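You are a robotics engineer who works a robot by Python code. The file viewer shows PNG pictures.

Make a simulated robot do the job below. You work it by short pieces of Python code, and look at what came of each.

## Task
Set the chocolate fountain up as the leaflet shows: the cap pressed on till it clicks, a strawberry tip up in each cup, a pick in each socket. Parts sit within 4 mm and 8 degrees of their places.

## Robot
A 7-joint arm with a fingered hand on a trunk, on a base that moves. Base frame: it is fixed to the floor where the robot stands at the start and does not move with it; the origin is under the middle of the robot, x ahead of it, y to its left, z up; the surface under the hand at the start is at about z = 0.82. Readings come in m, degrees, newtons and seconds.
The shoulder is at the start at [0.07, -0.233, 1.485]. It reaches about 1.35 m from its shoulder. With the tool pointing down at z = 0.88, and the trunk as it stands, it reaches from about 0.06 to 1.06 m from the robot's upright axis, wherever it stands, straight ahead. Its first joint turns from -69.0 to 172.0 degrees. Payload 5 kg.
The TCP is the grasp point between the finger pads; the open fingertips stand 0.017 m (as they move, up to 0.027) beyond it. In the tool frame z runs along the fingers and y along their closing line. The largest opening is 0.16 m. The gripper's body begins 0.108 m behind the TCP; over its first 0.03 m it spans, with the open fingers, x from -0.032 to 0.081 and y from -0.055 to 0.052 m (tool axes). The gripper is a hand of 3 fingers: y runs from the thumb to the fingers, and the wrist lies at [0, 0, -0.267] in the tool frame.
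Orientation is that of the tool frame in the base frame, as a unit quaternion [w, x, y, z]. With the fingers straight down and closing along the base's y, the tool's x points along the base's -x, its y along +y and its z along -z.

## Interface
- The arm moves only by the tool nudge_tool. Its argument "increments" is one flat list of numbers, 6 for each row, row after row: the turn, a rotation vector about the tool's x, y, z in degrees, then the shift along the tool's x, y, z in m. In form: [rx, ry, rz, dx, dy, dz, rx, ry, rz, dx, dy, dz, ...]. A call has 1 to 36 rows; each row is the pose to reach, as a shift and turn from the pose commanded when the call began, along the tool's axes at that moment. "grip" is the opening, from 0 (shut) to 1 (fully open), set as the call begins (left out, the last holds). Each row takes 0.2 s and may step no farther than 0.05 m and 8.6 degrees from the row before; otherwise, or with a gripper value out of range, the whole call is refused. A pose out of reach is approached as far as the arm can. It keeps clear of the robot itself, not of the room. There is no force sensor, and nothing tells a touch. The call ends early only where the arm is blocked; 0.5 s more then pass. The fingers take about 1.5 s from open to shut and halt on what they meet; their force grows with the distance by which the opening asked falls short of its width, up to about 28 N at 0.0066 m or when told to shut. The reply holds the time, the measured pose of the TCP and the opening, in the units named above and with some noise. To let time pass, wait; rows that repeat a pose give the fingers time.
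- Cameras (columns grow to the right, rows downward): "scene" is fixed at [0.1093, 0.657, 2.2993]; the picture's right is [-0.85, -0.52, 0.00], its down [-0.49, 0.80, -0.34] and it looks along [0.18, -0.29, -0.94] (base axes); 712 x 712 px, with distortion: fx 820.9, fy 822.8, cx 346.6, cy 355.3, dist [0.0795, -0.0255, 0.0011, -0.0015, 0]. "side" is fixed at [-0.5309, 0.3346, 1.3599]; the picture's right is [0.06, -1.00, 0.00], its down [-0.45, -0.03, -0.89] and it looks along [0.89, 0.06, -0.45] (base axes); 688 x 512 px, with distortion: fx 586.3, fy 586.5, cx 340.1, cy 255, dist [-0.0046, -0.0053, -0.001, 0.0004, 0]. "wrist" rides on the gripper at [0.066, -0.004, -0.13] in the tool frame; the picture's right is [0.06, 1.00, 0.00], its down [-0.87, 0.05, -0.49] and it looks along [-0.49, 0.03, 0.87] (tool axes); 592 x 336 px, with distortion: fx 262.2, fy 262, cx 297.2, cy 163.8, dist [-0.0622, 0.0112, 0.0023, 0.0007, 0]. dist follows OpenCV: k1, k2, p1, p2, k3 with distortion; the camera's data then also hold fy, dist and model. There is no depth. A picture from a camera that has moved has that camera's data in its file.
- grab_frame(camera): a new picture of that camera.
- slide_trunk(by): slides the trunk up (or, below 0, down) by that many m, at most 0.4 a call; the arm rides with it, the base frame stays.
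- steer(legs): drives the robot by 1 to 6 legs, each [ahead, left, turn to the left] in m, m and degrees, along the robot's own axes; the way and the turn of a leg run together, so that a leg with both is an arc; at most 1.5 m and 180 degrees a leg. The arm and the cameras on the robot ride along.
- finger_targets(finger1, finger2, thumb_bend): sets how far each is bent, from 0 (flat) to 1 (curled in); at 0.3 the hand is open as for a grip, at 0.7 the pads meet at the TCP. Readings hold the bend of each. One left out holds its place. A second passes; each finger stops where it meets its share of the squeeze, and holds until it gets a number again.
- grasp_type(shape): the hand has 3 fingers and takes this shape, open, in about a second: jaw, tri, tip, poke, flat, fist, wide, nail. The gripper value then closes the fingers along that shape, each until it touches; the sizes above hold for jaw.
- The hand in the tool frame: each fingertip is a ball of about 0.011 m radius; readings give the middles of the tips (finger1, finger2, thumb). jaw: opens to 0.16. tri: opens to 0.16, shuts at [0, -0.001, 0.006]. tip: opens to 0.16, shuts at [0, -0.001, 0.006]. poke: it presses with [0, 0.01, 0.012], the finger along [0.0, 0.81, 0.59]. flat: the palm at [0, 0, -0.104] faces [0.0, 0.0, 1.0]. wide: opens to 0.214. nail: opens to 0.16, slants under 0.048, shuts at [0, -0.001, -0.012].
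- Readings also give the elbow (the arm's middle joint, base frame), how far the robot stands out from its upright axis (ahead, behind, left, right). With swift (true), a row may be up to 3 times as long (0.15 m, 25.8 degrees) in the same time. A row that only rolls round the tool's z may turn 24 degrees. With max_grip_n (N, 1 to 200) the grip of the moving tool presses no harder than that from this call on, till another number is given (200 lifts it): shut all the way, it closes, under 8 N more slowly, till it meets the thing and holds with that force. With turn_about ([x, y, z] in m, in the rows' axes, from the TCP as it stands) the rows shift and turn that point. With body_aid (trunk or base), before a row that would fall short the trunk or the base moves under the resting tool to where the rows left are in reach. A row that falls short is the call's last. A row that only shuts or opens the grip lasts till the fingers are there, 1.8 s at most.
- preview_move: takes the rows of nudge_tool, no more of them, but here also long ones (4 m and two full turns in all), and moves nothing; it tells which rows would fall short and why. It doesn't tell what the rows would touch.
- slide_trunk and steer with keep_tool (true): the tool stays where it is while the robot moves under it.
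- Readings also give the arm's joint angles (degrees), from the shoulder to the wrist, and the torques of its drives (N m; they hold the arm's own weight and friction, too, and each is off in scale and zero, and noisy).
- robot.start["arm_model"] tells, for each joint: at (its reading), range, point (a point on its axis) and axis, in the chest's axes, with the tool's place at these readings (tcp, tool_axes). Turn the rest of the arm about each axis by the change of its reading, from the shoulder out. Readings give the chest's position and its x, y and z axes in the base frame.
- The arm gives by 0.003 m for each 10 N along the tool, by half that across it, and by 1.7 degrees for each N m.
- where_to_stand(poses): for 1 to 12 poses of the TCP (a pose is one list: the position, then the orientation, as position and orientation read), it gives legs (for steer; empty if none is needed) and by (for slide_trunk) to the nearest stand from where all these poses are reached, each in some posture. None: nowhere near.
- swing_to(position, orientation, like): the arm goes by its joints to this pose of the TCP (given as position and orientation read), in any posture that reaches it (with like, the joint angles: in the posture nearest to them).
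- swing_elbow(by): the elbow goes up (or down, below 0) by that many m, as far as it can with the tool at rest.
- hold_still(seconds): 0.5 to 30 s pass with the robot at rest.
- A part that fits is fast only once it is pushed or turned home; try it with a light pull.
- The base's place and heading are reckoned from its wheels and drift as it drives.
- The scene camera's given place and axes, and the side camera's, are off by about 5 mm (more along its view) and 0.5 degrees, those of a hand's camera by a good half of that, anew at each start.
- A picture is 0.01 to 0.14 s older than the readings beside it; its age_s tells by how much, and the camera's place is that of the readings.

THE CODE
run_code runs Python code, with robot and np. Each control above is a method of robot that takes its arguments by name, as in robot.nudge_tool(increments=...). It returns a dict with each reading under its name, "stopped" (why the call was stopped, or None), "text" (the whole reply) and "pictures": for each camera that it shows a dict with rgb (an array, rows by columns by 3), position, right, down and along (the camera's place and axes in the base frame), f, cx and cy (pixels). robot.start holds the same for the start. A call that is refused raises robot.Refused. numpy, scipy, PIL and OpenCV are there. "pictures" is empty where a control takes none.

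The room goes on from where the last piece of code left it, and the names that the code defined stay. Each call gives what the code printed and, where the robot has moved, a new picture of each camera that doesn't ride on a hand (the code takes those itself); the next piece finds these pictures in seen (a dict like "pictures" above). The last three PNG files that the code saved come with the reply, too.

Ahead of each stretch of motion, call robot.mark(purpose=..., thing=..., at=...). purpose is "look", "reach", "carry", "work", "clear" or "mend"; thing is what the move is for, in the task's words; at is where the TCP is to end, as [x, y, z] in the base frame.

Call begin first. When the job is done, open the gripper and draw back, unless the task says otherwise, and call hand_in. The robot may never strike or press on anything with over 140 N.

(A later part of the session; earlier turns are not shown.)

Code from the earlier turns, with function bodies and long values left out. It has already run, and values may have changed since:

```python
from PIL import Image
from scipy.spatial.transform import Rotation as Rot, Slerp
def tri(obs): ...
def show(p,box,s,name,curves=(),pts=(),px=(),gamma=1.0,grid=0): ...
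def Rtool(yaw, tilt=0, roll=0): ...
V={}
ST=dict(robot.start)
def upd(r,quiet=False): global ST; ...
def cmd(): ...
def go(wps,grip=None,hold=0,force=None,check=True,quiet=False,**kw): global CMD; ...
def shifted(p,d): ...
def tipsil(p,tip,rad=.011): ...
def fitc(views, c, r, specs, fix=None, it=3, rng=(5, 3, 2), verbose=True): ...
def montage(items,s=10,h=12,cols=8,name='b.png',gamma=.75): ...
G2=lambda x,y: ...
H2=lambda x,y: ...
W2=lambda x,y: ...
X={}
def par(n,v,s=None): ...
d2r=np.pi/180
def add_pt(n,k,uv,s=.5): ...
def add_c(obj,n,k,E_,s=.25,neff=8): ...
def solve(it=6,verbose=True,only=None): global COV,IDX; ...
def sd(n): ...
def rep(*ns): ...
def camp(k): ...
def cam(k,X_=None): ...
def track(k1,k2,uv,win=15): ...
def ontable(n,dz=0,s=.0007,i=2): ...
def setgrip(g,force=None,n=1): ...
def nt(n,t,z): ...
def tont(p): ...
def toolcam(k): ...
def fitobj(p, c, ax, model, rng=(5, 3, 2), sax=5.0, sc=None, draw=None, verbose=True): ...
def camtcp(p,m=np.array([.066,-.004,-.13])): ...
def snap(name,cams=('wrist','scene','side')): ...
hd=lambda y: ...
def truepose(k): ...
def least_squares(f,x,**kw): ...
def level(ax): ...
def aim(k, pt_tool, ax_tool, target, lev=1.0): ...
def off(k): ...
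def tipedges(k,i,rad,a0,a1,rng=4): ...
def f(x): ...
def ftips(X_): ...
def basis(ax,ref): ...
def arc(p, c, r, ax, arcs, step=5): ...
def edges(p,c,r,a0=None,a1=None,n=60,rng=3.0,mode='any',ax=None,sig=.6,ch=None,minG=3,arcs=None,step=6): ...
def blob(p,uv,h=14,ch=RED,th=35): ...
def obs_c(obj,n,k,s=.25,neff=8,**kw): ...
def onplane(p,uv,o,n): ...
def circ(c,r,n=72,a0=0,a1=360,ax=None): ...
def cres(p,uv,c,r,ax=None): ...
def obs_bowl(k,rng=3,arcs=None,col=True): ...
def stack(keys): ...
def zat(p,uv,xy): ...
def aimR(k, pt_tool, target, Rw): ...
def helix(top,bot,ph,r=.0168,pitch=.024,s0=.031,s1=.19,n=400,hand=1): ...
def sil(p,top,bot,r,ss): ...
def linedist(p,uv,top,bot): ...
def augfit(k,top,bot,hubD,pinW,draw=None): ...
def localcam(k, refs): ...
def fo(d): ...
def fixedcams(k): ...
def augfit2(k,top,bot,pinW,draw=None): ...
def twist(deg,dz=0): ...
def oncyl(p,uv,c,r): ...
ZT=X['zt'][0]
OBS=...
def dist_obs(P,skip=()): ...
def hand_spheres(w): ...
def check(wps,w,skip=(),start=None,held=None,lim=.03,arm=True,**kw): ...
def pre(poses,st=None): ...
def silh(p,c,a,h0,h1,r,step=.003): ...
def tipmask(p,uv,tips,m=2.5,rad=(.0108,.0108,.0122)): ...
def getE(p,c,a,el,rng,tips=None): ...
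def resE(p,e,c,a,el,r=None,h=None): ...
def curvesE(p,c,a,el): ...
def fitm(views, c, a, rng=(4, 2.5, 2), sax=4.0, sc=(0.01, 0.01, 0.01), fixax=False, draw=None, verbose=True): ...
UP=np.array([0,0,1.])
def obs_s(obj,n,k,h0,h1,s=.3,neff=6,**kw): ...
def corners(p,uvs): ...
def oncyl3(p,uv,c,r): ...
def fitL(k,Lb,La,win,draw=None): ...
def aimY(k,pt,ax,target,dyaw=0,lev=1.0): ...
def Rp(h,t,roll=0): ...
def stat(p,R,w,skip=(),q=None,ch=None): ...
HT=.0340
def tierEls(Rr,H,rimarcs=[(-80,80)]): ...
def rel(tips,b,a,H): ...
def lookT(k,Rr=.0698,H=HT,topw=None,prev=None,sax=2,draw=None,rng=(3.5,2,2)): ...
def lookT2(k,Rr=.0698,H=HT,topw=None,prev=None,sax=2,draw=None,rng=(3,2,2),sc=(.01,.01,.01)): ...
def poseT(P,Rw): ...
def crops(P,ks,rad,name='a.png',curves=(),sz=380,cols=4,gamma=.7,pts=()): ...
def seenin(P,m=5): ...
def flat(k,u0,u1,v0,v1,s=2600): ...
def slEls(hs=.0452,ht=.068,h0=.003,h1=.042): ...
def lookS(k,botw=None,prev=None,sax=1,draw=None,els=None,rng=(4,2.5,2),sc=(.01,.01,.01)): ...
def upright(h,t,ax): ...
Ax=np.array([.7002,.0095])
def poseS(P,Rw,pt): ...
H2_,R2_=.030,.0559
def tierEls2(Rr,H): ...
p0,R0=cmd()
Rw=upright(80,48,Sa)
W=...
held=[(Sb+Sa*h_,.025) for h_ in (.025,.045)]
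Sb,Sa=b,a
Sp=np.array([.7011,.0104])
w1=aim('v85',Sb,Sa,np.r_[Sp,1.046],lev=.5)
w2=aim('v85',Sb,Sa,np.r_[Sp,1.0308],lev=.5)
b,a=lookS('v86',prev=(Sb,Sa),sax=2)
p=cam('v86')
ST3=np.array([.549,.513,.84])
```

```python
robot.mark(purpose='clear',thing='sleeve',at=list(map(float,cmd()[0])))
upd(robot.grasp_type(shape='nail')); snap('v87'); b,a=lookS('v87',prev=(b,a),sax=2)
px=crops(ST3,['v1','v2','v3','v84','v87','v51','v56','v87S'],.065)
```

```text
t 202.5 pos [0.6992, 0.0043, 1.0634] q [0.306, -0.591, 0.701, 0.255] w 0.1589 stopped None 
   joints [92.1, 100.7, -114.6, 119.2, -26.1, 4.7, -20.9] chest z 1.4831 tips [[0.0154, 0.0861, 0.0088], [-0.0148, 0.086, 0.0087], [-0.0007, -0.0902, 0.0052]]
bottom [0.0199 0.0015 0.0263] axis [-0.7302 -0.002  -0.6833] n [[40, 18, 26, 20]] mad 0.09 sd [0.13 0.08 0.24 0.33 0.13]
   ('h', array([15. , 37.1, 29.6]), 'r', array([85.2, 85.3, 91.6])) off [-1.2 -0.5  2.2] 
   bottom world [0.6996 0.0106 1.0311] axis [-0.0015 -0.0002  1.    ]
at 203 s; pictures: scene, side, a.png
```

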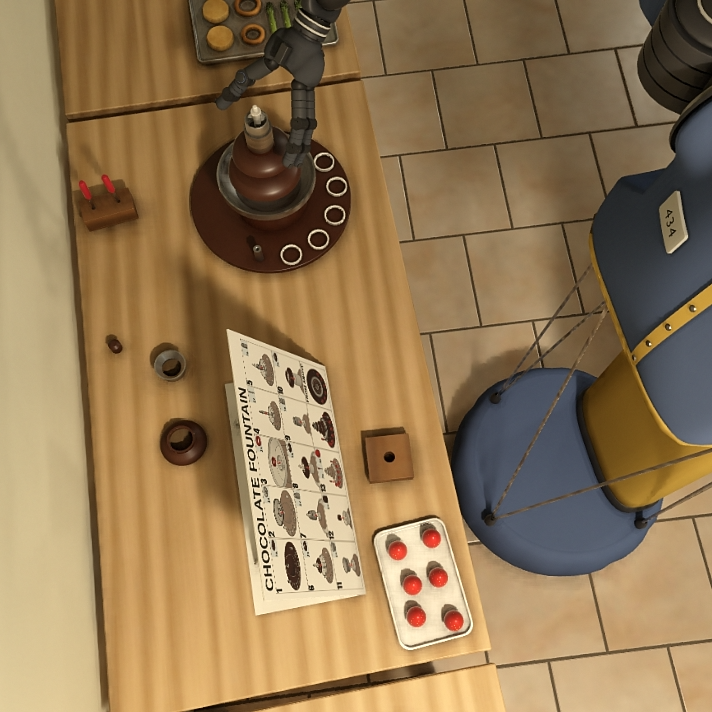

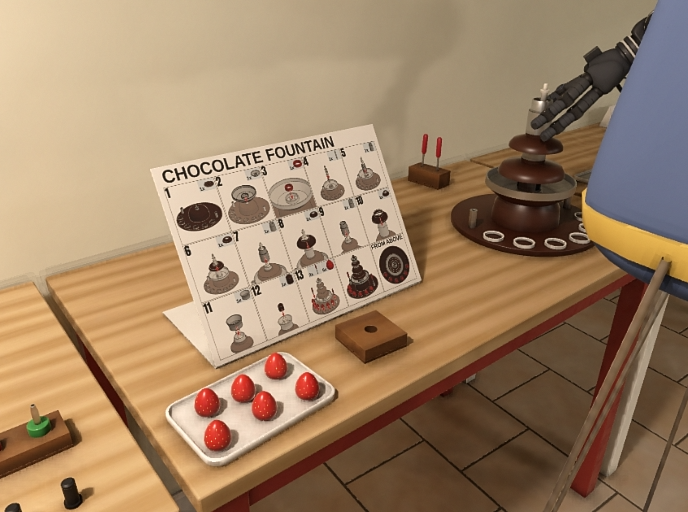

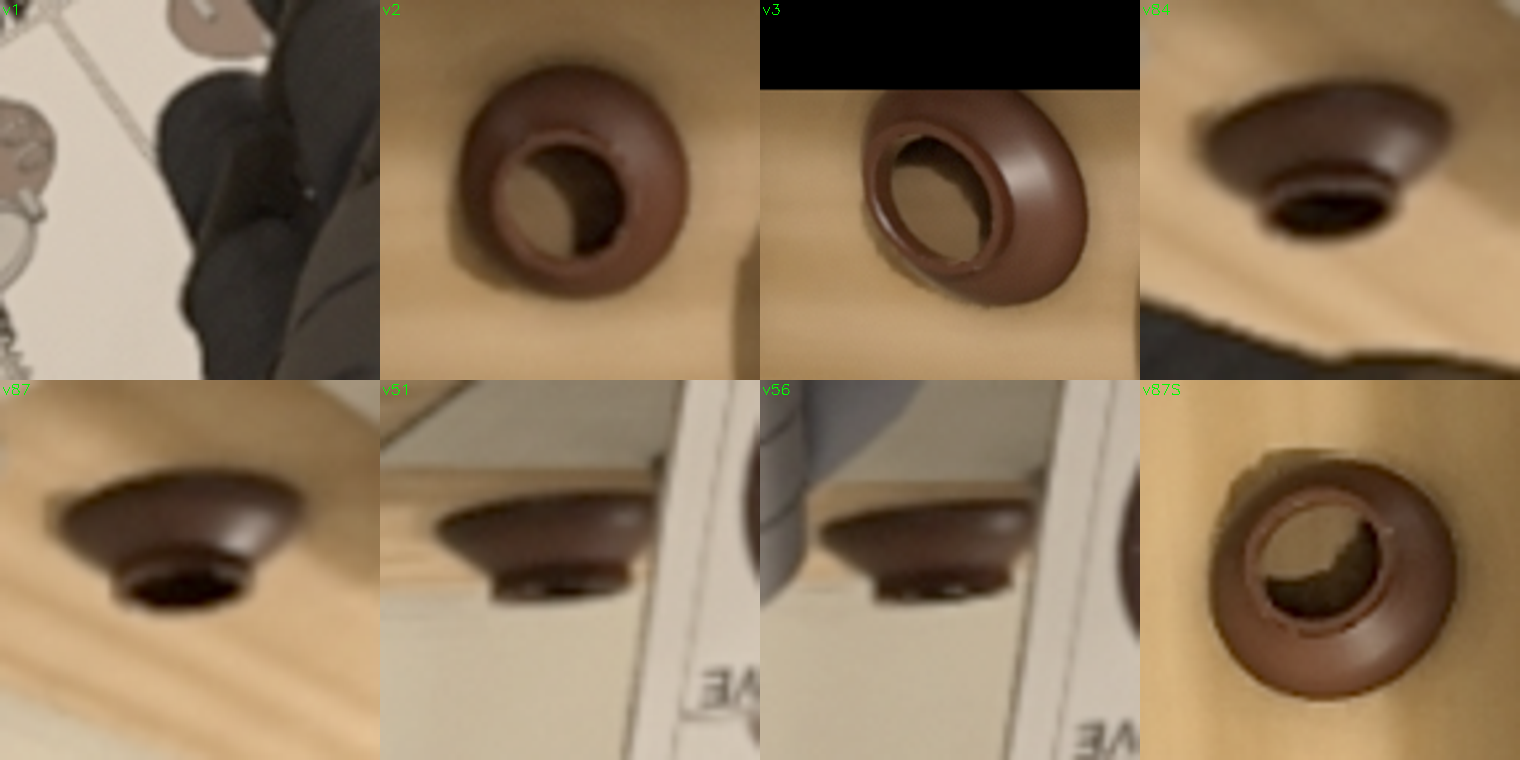

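```python
ob=[('v2',(560,203)),('v3',(940,197)),('v84',(1332,210)),('v87',(183,588)),('v51',(560,592)),('v87S',(1317,560))]
c,e=tri([(cam(k),px(k,xy)) for k,xy in ob]); print(c,e)
par('oT3',c[:2]); par('T3top',[c[2],.023],[.01,.0002]); par('T3rim',[.821,.0425],[.001,.01])
for it in range(2):
    for k in ('v2','v3','v87S'):
        obs_c('oT3','T3top',k,rng=1.8,mode='ridge',minG=6,step=15,s=.4,arcs=[(-100,100)]); obs_c('oT3','T3rim',k,rng=2.5,mode='out',ch=(.3,.6,.1),minG=3,arcs=[(-60,60)],step=8,s=.35)
    for k in ('v51','v56','v87'): obs_c('oT3','T3rim',k,rng=2,mode='out',ch=(.3,.6,.1),minG=3,arcs=[(-50,50)],step=8,s=.35)
    solve(verbose=it)
print(X['oT3'],sd('oT3'),X['T3top'],X['T3rim'],tont(np.r_[X['oT3'],0]))
c=np.r_[X['oT3'],0]; z3=X['T3top'][0]
px=crops(ST3,['v2','v3','v87','v51','v56','v87S'],.055,cols=3,sz=500,curves=[circ(c+[0,0,z3],.0248,30),circ(c+[0,0,z3-.008],.0248,30),circ(c+[0,0,X['T3rim'][0]],X['T3rim'][1],40)])
```

```text
[0.5522 0.5122 0.8468] [0.0018, 0.0021, 0.0015, 0.0003, 0.0009, 0.0013]
cost 656.4 it 5
wrist [-0.7  2.3 -4.7] [-0.08 -0.14 -0.09] +- [0.2 0.2 0.2] [0.04 0.04 0.03]
scene [ 0.9  2.4 -3.3] [-0.2  -0.17 -0.15] +- [2.6 2.2 1.1] [0.08 0.09 0.16]
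side [-2.8  3.6 -3.5] [-0.37  0.1  -0.56] +- [3.1 1.3 1.9] [0.06 0.15 0.11]
bad []
[0.5518 0.513 ] [0.0004 0.0003] [0.849  0.0232] [0.8207 0.0425] [0.7533 0.0152 0.    ]
at 203 s; pictures: a.png
```

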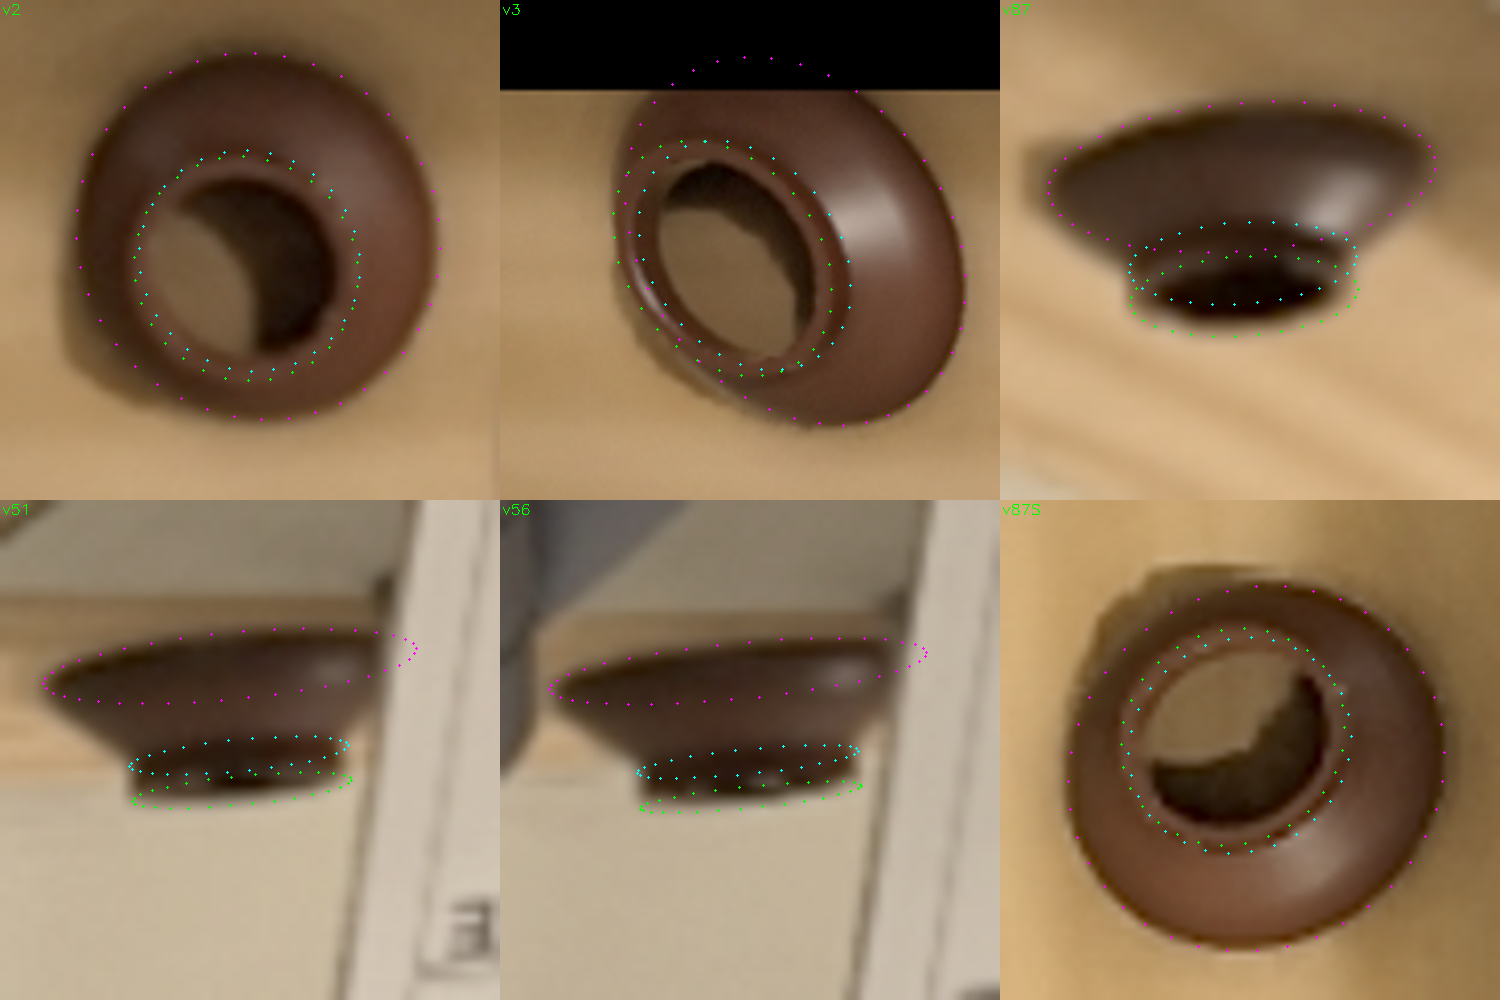

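```python
Sp=np.array([.7002,.0104])
OBS['stack']+=[(Sp,.0245,1.03,1.0765),(Sp,.0205,1.07,1.0995)]
OBS['stier']=[(X['oT3'],.0425,ZT,.826),(X['oT3'],.034,ZT,.835),(X['oT3'],.0248,ZT,.849)]
top3=np.r_[X['oT3'],.8487]; p0,R0=cmd(); OF=np.array([-.001,.0003,.001])
for h in (80,100):
    Rn=Rtool(h); pn=top3+[0,0,.02]-OF
    W=[(p0+[-.005,-.025,.11],Rtool(80,40),None,.05),(np.array([.69,.22,1.17]),Rtool((80+h)/2,15),None,.12),(np.array([.61,.47,1.02]),Rtool(h,2),None,.08),(pn+[0,0,.05],Rn,None,.03),(pn,Rn,.025)]
    for w_ in (.15,.05): ps=check(W,w_,lim=.06)
pre(ps)
```

```text
23 rows; near: [('auger', 51, 'finger', 0), ('stier', 45, 'tip', 22), ('crown', 52, 'finger', 22), ('stack', 40, 'tip', 0), ('leaflet', 11, 'finger', 13), ('table', 28, 'tip', 22)] joint margin 10 j5 row 9 [  83.   18. -112.   71.  -65.    1.   20.]
23 rows; near: [('auger', 7, 'tip', 1), ('stier', 6, 'tip', 22), ('stack', 0, 'tip', 0), ('leaflet', 43, 'finger', 13), ('table', 28, 'tip', 22)] joint margin 10 j5 row 9 [  83.   18. -112.   71.  -65.    1.   20.]
23 rows; near: [('auger', 51, 'finger', 0), ('stier', 45, 'tip', 22), ('stack', 40, 'tip', 0), ('leaflet', 6, 'finger', 13), ('wall', 54, 'finger', 17), ('table', 28, 'tip', 22)] joint margin 10 j5 row 9 [  83.   18. -112.   71.  -65.    2.    0.]
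23 rows; near: [('auger', 7, 'tip', 1), ('stier', 6, 'tip', 22), ('stack', 0, 'tip', 0), ('leaflet', 35, 'finger', 14), ('table', 28, 'tip', 22)] joint margin 10 j5 row 9 [  83.   18. -112.   71.  -65.    2.    0.]
every row is in reach
at 203 s; pictures: scene, side
```

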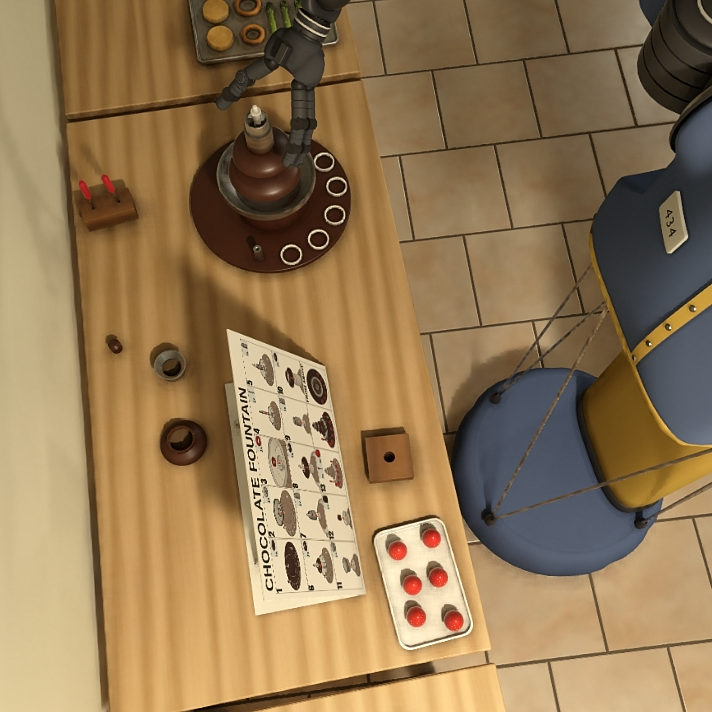

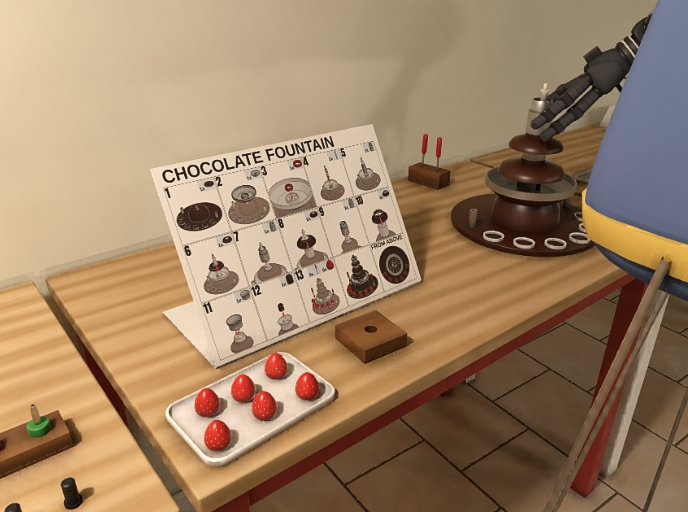

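```python
Rn=Rtool(85); pn=top3+[0,0,.02]-OF
W=[(p0+[-.005,-.03,.11],Rtool(80,40),None,.05),(np.array([.715,.23,1.16]),Rtool(82,15),None,.12),(np.array([.635,.47,1.0]),Rtool(85,2),None,.08),(pn+[0,0,.04],Rn,None,.03),(pn,Rn,.025)]
ps=check(W,.05,lim=.06)
robot.mark(purpose='reach',thing='small tier',at=[.552,.513,.843])
go(W,grip=.30); snap('v88')
H3_,R3_=.028,.0425
b,a=lookT2('v88',Rr=R3_,H=H3_,topw=top3,sax=.3,draw='a.png')
Image.fromarray(V['v88']['rgb']).resize((1480,840),Image.BICUBIC).save('c.png')
```

```text
23 rows; near: [('auger', 7, 'tip', 1), ('stier', 6, 'tip', 22), ('stack', 0, 'tip', 0), ('leaflet', 56, 'finger', 14), ('table', 28, 'tip', 22)] joint margin 11 j5 row 10 [  83.   18. -111.   71.  -66.    1.   15.]
t 207.7 pos [0.5511, 0.5125, 0.868] q [0.0, -0.676, 0.737, 0.0] w 0.0485 stopped None 
   joints [82.3, 19.5, -108.9, 73.2, -67.3, -1.2, 15.1] chest z 1.4837 tips [[0.0151, 0.0342, -0.0118], [-0.0149, 0.0351, -0.0112], [-0.0003, -0.0361, -0.013]]
   rows 23 err mm [-1.7 -0.2  0.3] deg [0.   0.   0.06]
bottom [-0.0011 -0.0015  0.0476] axis [-0.0015  0.0013 -1.    ] n [[41, 40, 38]] mad 0.18 sd [0.1  0.08 0.26 0.2  0.19]
   ('h', array([31.4, 30.9, 32.6]), 'r', array([39.2, 39. , 34.7])) off [-1.5  0.1  0.3] 
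   top world [0.5529 0.5139 0.8484] axis [-0.0001  0.0023  1.    ] top tool [-0.0011 -0.0015  0.0196]
at 208 s; pictures: scene, side, a.png, c.png
```

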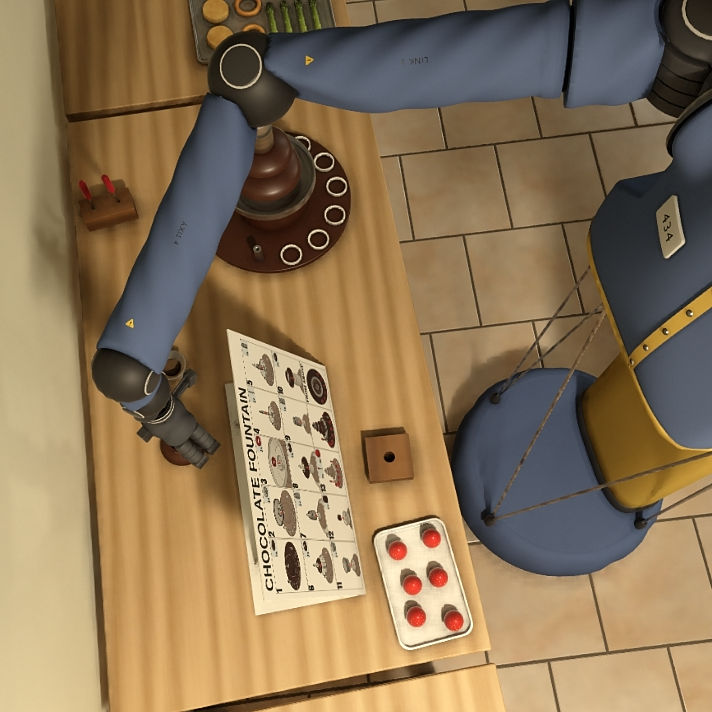

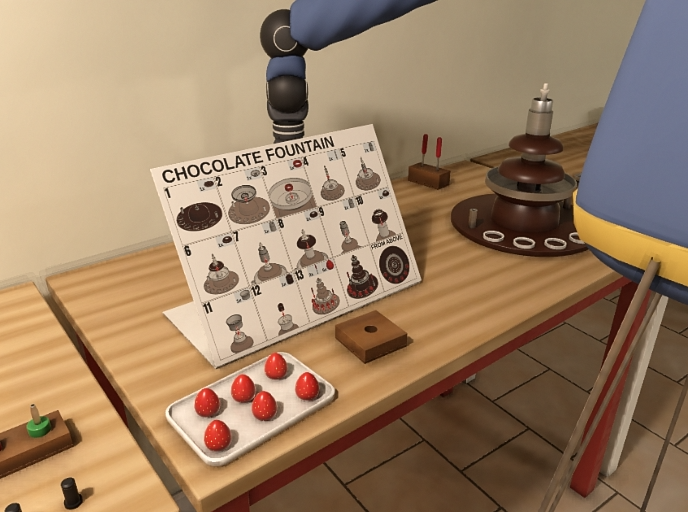

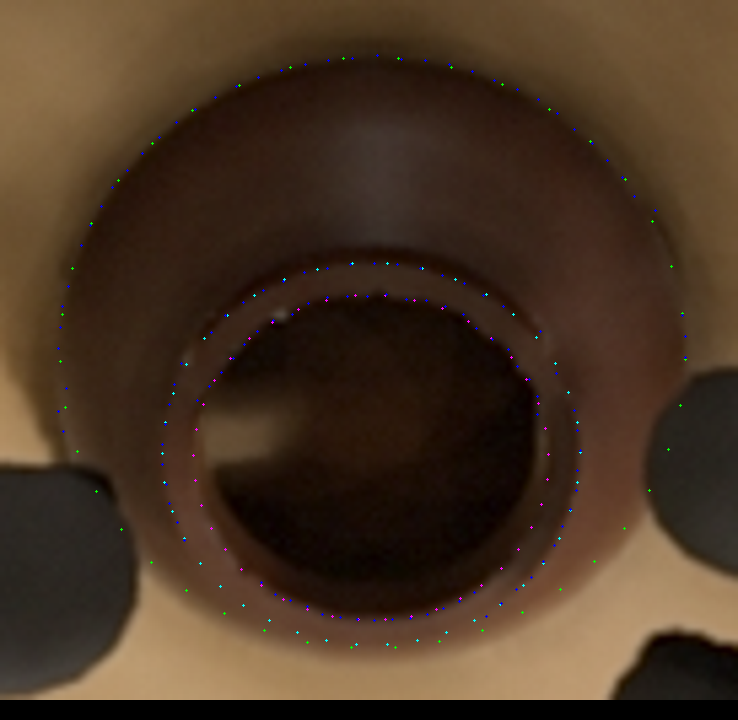

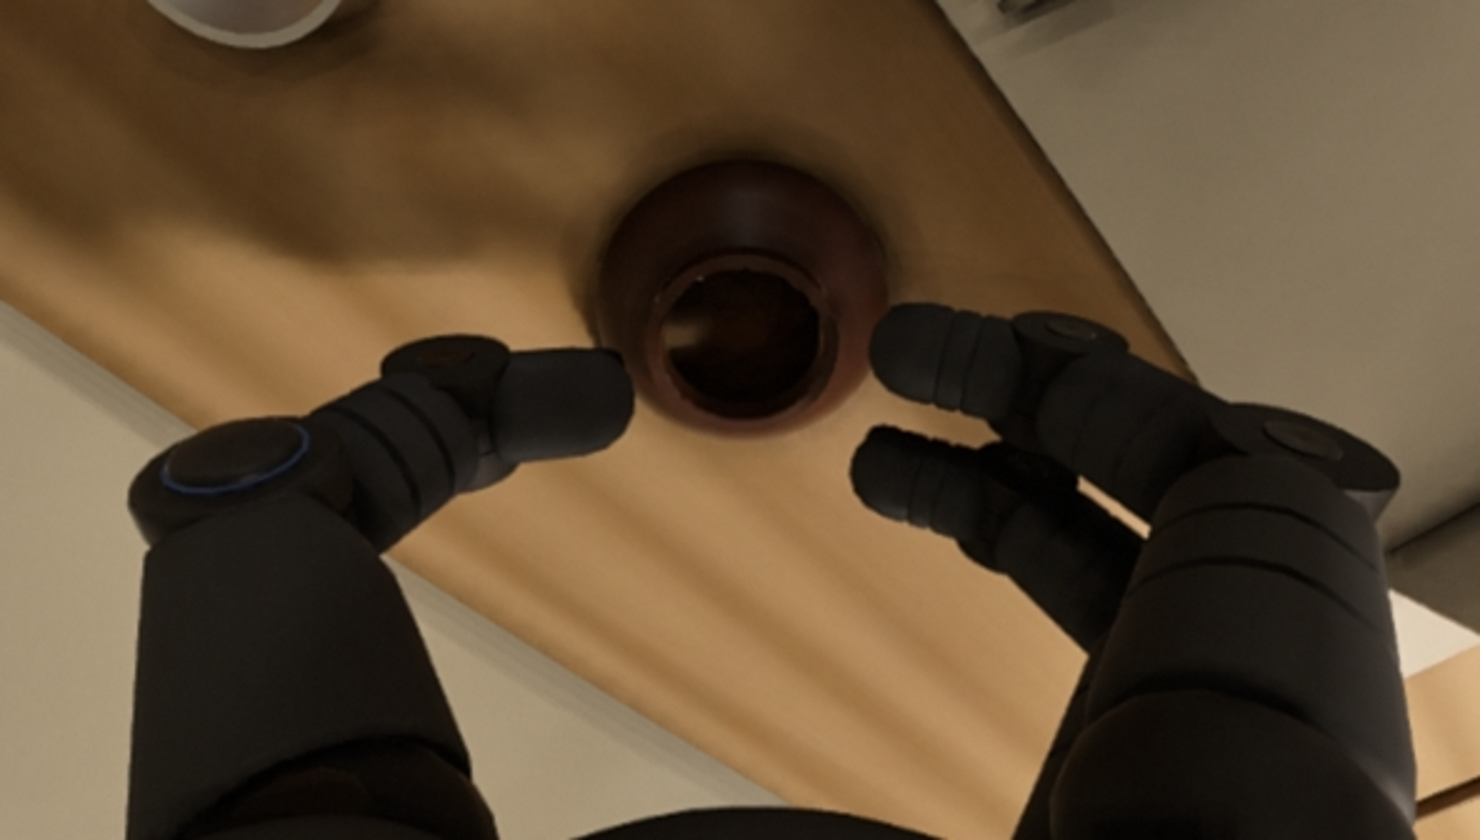

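```python
tp,R=truepose('v88'); top3=tp+R.apply(b+a*H3_)
pg2,R2=aimR('v88',np.array([0,.001,0]),top3-[0,0,.0068],Rn)
go([(pg2+[0,0,.008],R2,.02,.002),(pg2,R2,.005)],force=5); snap('v89',cams=('wrist',))
b,a=lookT2('v89',Rr=R3_,H=H3_,topw=top3,sax=.3); tt=b+a*H3_
if abs(tt[2]+.0067)<.0011 and abs(tt[0])<.002 and abs(tt[1]-.001)<.0025:
    setgrip(0.,force=5); snap('v90',cams=('wrist',)); b,a=lookT2('v90',Rr=R3_,H=H3_,prev=(b,a),sax=1)
    if .036<ST['width']<.043:
        pg,Rgc=cmd(); robot.mark(purpose='carry',thing='small tier',at=[.70,.009,1.082])
        go([(pg+[0,0,.014],Rgc,.006,.005),(pg+[.008,-.002,.045],Rgc,.015)]); snap('v91'); b,a=lookT2('v91',Rr=R3_,H=H3_,prev=(b,a),sax=3,rng=(4,3,2))
Image.fromarray(show(V[[k for k in ('v89','v90','v91') if k in V][-1]],(130,0,470,230),4.4,None,gamma=.6)).save('b.png')
```

```text
t 208.9 pos [0.5539, 0.5131, 0.8424] q [0.0, -0.676, 0.737, 0.0] w 0.0485 stopped None 
   joints [81.4, 18.6, -110.7, 71.1, -65.2, -0.6, 14.4] chest z 1.4796 tips [[0.0151, 0.0342, -0.0118], [-0.0149, 0.0351, -0.0112], [-0.0003, -0.0361, -0.013]]
   rows 4 err mm [-1.4 -0.6  1.1] deg [-0.04  0.06  0.08]
bottom [0.0006 0.0014 0.0204] axis [-0.0002  0.0013 -1.    ] n [[36, 44, 38]] mad 0.22 sd [0.1  0.09 0.2  0.16 0.2 ]
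   ('h', array([4.3, 3.7, 5.4]), 'r', array([35.8, 37. , 37.6])) off [-1.7 -0.1  1.1] 
   top world [0.5522 0.5131 0.85  ] axis [0.0003 0.0012 1.    ] top tool [ 0.0006  0.0015 -0.0076]
t 209.9 pos [0.5539, 0.5132, 0.8425] q [0.0, -0.676, 0.737, 0.0] w 0.0393 stopped None 
   joints [81.4, 18.6, -110.7, 71.2, -65.2, -0.7, 14.4] chest z 1.4796 tips [[0.0154, 0.0297, -0.0121], [-0.0148, 0.0301, -0.0116], [0.0002, -0.0321, -0.0131]]
bottom [0.0005 0.0008 0.0204] axis [ 0.0008  0.0001 -1.    ] n [[33, 33, 35]] mad 0.19 sd [0.12 0.13 0.21 0.19 0.29]
   ('h', array([4.5, 4. , 5.5]), 'r', array([32.5, 33. , 33. ])) off [-1.7 -0.   1.3] 
   top world [0.5527 0.5132 0.8501] axis [ 0.0011 -0.      1.    ] top tool [ 0.0005  0.0008 -0.0076]
t 211.5 pos [0.5615, 0.5112, 0.8864] q [0.0, -0.676, 0.737, 0.0] w 0.0389 stopped None 
   joints [84.0, 20.1, -109.3, 73.8, -67.9, 0.1, 15.1] chest z 1.4796 tips [[0.0149, 0.0291, -0.0112], [-0.0145, 0.0301, -0.0113], [0.0002, -0.0321, -0.0131]]
   rows 6 err mm [-1.8 -0.5  0.1] deg [-0.04  0.06  0.08]
bottom [-0.0002  0.0012  0.0213] axis [ 0.0163 -0.019  -0.9997] n [[39, 34, 35]] mad 0.11 sd [0.08 0.09 0.19 0.17 0.23]
   ('h', array([4.2, 3.8, 7. ]), 'r', array([32. , 33. , 32.7])) off [-1.9  0.8  0.2] 
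   top world [0.5607 0.5122 0.8932] axis [ 0.0188 -0.0181  0.9997] top tool [ 0.0003  0.0007 -0.0067]
at 212 s; pictures: scene, side, b.png
```

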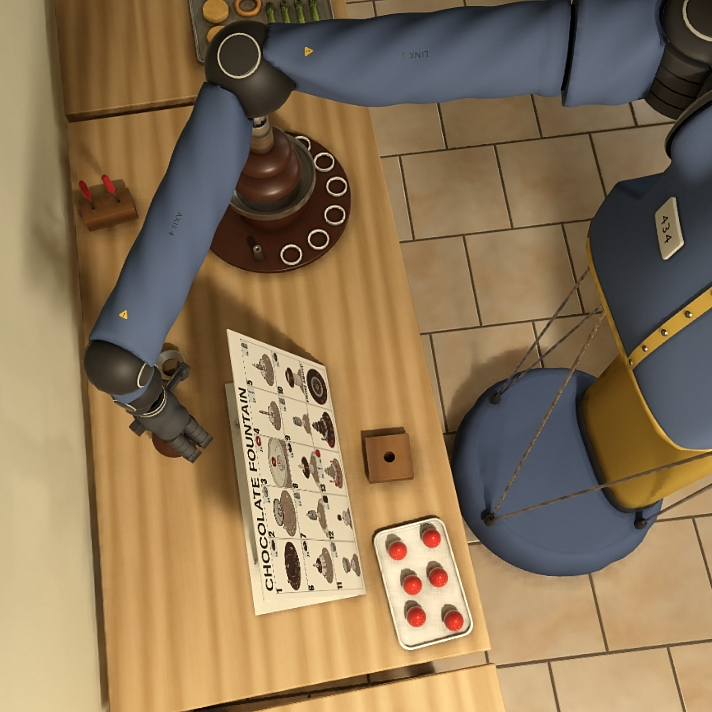

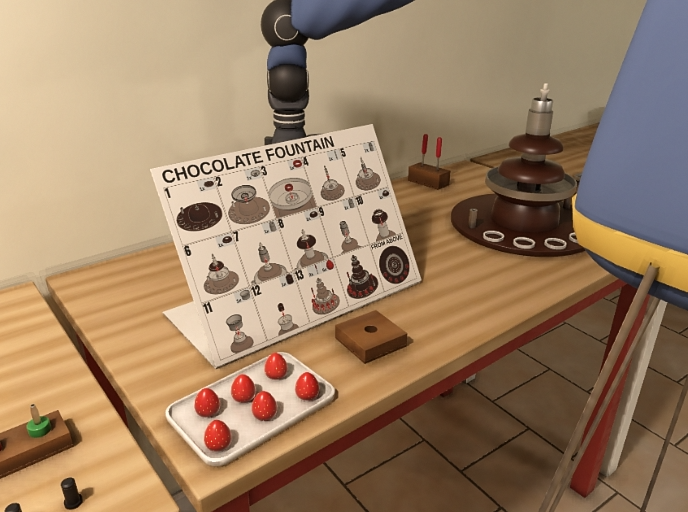

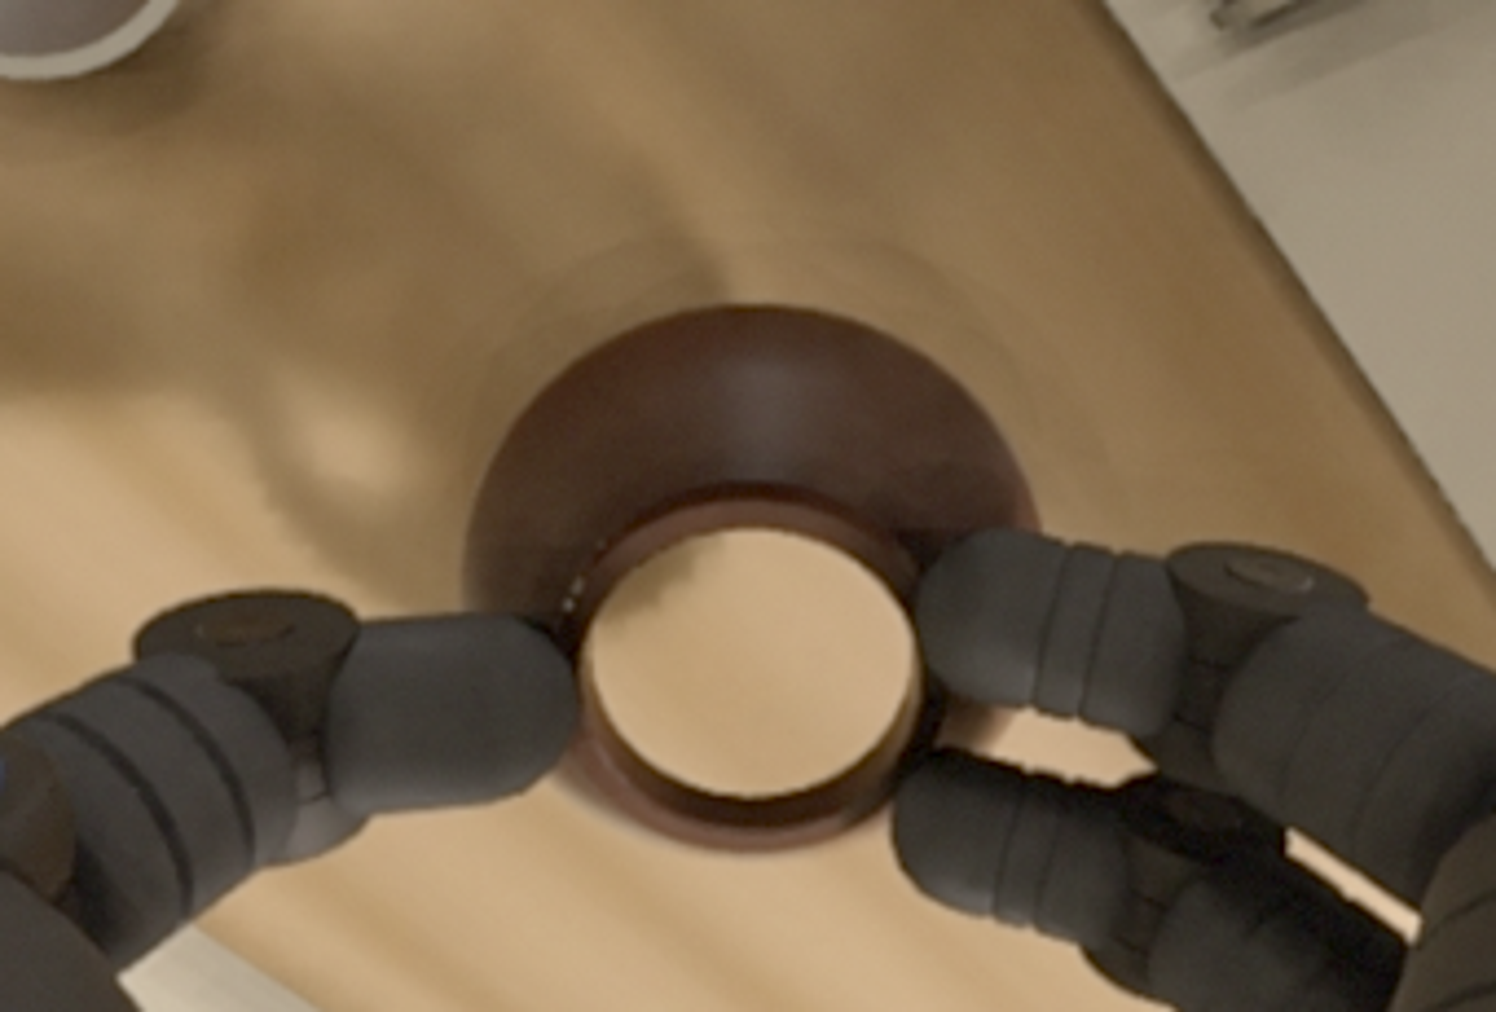

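```python
OBS.pop('stier',None)
Ta=a.copy(); Ttop=b+a*H3_; Tb=b.copy(); held=[(q,.004) for q in circ(Tb+Ta*.003,.039,24,ax=Ta)]
OF=np.array([-.001,.0008,.0022]); Rlev=upright(85,0,Ta); Rt=Rot.from_rotvec(np.cross(UP,hd(80))*-11*d2r)*Rlev; Rt2=Rot.from_rotvec(np.cross(UP,hd(80))*-6*d2r)*Rlev
W=[poseS((.635,.46,1.01),Rlev,Ttop)+(None,.08),poseS((.712,.2,1.17),Rt,Ttop)+(None,.1),poseS((Ax[0],Ax[1]+.001,1.183),Rt,Ttop)+(None,.012),poseS((Sp[0],Sp[1],1.142),Rt2,Ttop)+(.018,.002),poseS((Sp[0],Sp[1],1.116),Rlev,Ttop)+(.012,)]
ps=check(W,.04,held=held,v=.033,acc=.2,lim=.05)
go(W,v=.033,acc=.2); snap('v92'); b,a=lookT2('v92',Rr=R3_,H=H3_,prev=(Tb,Ta),sax=2)
p=cam('v92'); tp,R=truepose('v92')
show(p,(240,90,370,220),7,'b.png',gamma=.5,curves=[circ(np.r_[Sp,1.0995],.0195),circ(np.r_[Sp,1.0995],.0172),circ(tp+R.apply(b+a*H3_),.0211,ax=R.apply(a)),circ(tp+R.apply(b+a*(H3_-.01)),.0211,ax=R.apply(a))])
```

```text
28 rows; near: [('auger', 4, 'tip', 27), ('stack', 1, 'tip', 27), ('table', 44, 'held', 0)] joint margin 2 j5 row 27 [ 112.   74. -118.  113.  -82.    1.   -1.]
t 217.6 pos [0.701, 0.0101, 1.1087] q [0.001, -0.676, 0.737, -0.013] w 0.0389 stopped None 
   joints [112.0, 73.5, -118.4, 114.0, -82.0, 1.0, -0.3] chest z 1.4844 tips [[0.0149, 0.0291, -0.0112], [-0.0145, 0.0301, -0.0113], [0.0002, -0.0321, -0.0131]]
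   rows 28 err mm [-1.1  0.4  1.6] deg [ 0.   -0.09  0.06]
bottom [-0.0009  0.001   0.0216] axis [ 0.0283 -0.0158 -0.9995] n [[38, 23, 33]] mad 0.30 sd [0.15 0.11 0.23 0.27 0.34]
   ('h', array([4.7, 4. , 7.2]), 'r', array([32.2, 33. , 32.6])) off [-0.9  0.6  2.1] 
   top world [0.7005 0.0105 1.1156] axis [-0.0068 -0.0119  0.9999] top tool [-0.0001  0.0006 -0.0064]
at 218 s; pictures: scene, side, b.png
```

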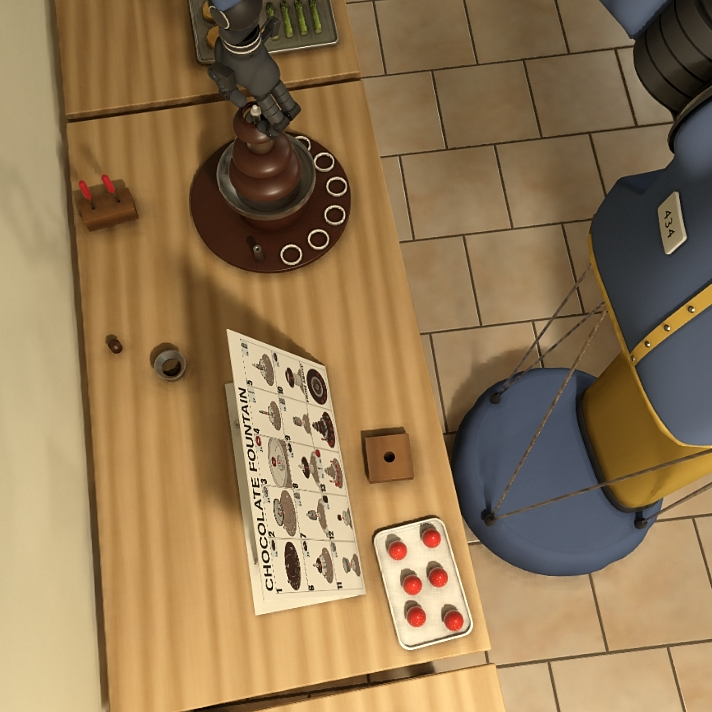

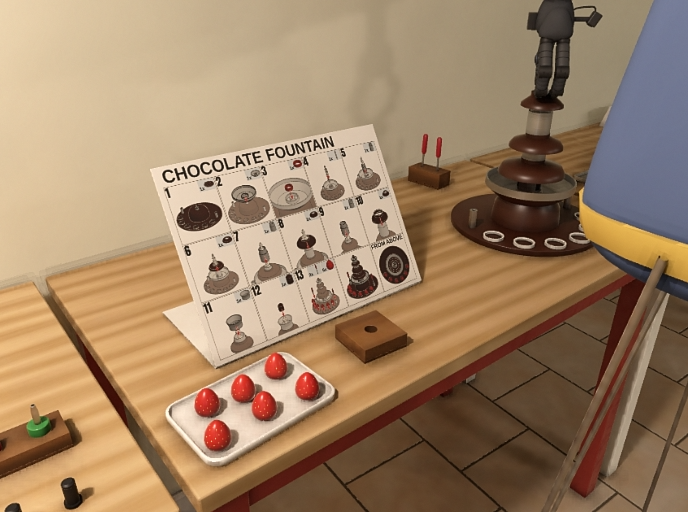

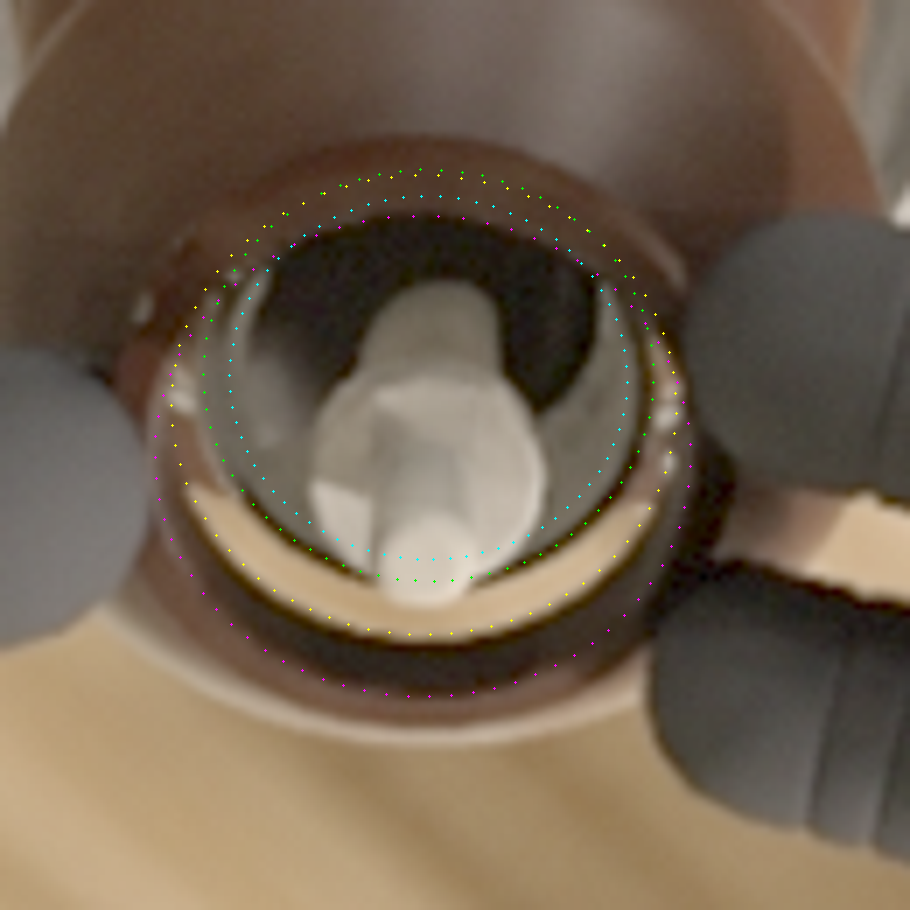

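```python
pg,Rgc=cmd(); tp,R=truepose('v92'); dz=1.0875-1.1156
go([(pg+[0,.0003,-.006],Rgc,.006,.001),(pg+[0,.0003,dz],Rgc,.007)]); snap('v93',cams=('wrist',)); print(ST['joint torques'],off('v93'))
robot.mark(purpose='clear',thing='small tier',at=list(map(float,cmd()[0])))
upd(robot.grasp_type(shape='jaw')); snap('v94')
p=cam('v94'); Sp=np.array([.7004,.0107]); c=np.r_[Sp,0]; zc=1.0865
Image.fromarray(show(p,(130,0,470,230),4.4,None,gamma=.6,curves=[circ(c+[0,0,zc],.0248),circ(c+[0,0,zc-H3_],R3_),circ(c+[0,0,1.0995],.0205)])).save('b.png')
S_,D_=fixedcams('v94'); show(D_,(490,50,600,220),7,'c.png',gamma=.7,curves=[circ(c+[0,0,zc],.0248,30),circ(c+[0,0,zc-H3_],R3_,60),circ(c+[0,0,1.0317-H2_],R2_,60),circ(c+[0,0,.9767-HT],.0698,60)])
CR=np.array([.650,.404,.838]); px=crops(CR,['v12','v13','v16','v43','v44','v66','v84','v69'],.045)
```

```text
t 218.9 pos [0.7023, 0.0098, 1.0811] q [0.0, -0.676, 0.737, -0.013] w 0.0389 stopped None 
   joints [109.2, 73.3, -118.7, 113.4, -79.5, -0.7, -0.6] chest z 1.4844 tips [[0.0149, 0.0291, -0.0112], [-0.0145, 0.0301, -0.0113], [0.0002, -0.0321, -0.0131]]
   rows 5 err mm [ 0.2 -0.2  2.1] deg [-0.07 -0.    0.06]
[33.11, -15.28, 16.2, -0.62, 0.03, -0.17, 0.23] [-0.0007  0.0007  0.0019]
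t 219.8 pos [0.7022, 0.0099, 1.0813] q [0.002, -0.676, 0.737, -0.013] w 0.1585 stopped None 
   joints [109.3, 73.3, -118.7, 113.4, -79.5, -0.7, -0.7] chest z 1.4844 tips [[0.0159, 0.0885, 0.0069], [-0.0152, 0.0883, 0.0069], [0.0004, -0.0912, 0.0061]]
at 220 s; pictures: scene, side, b.png, c.png, a.png
```

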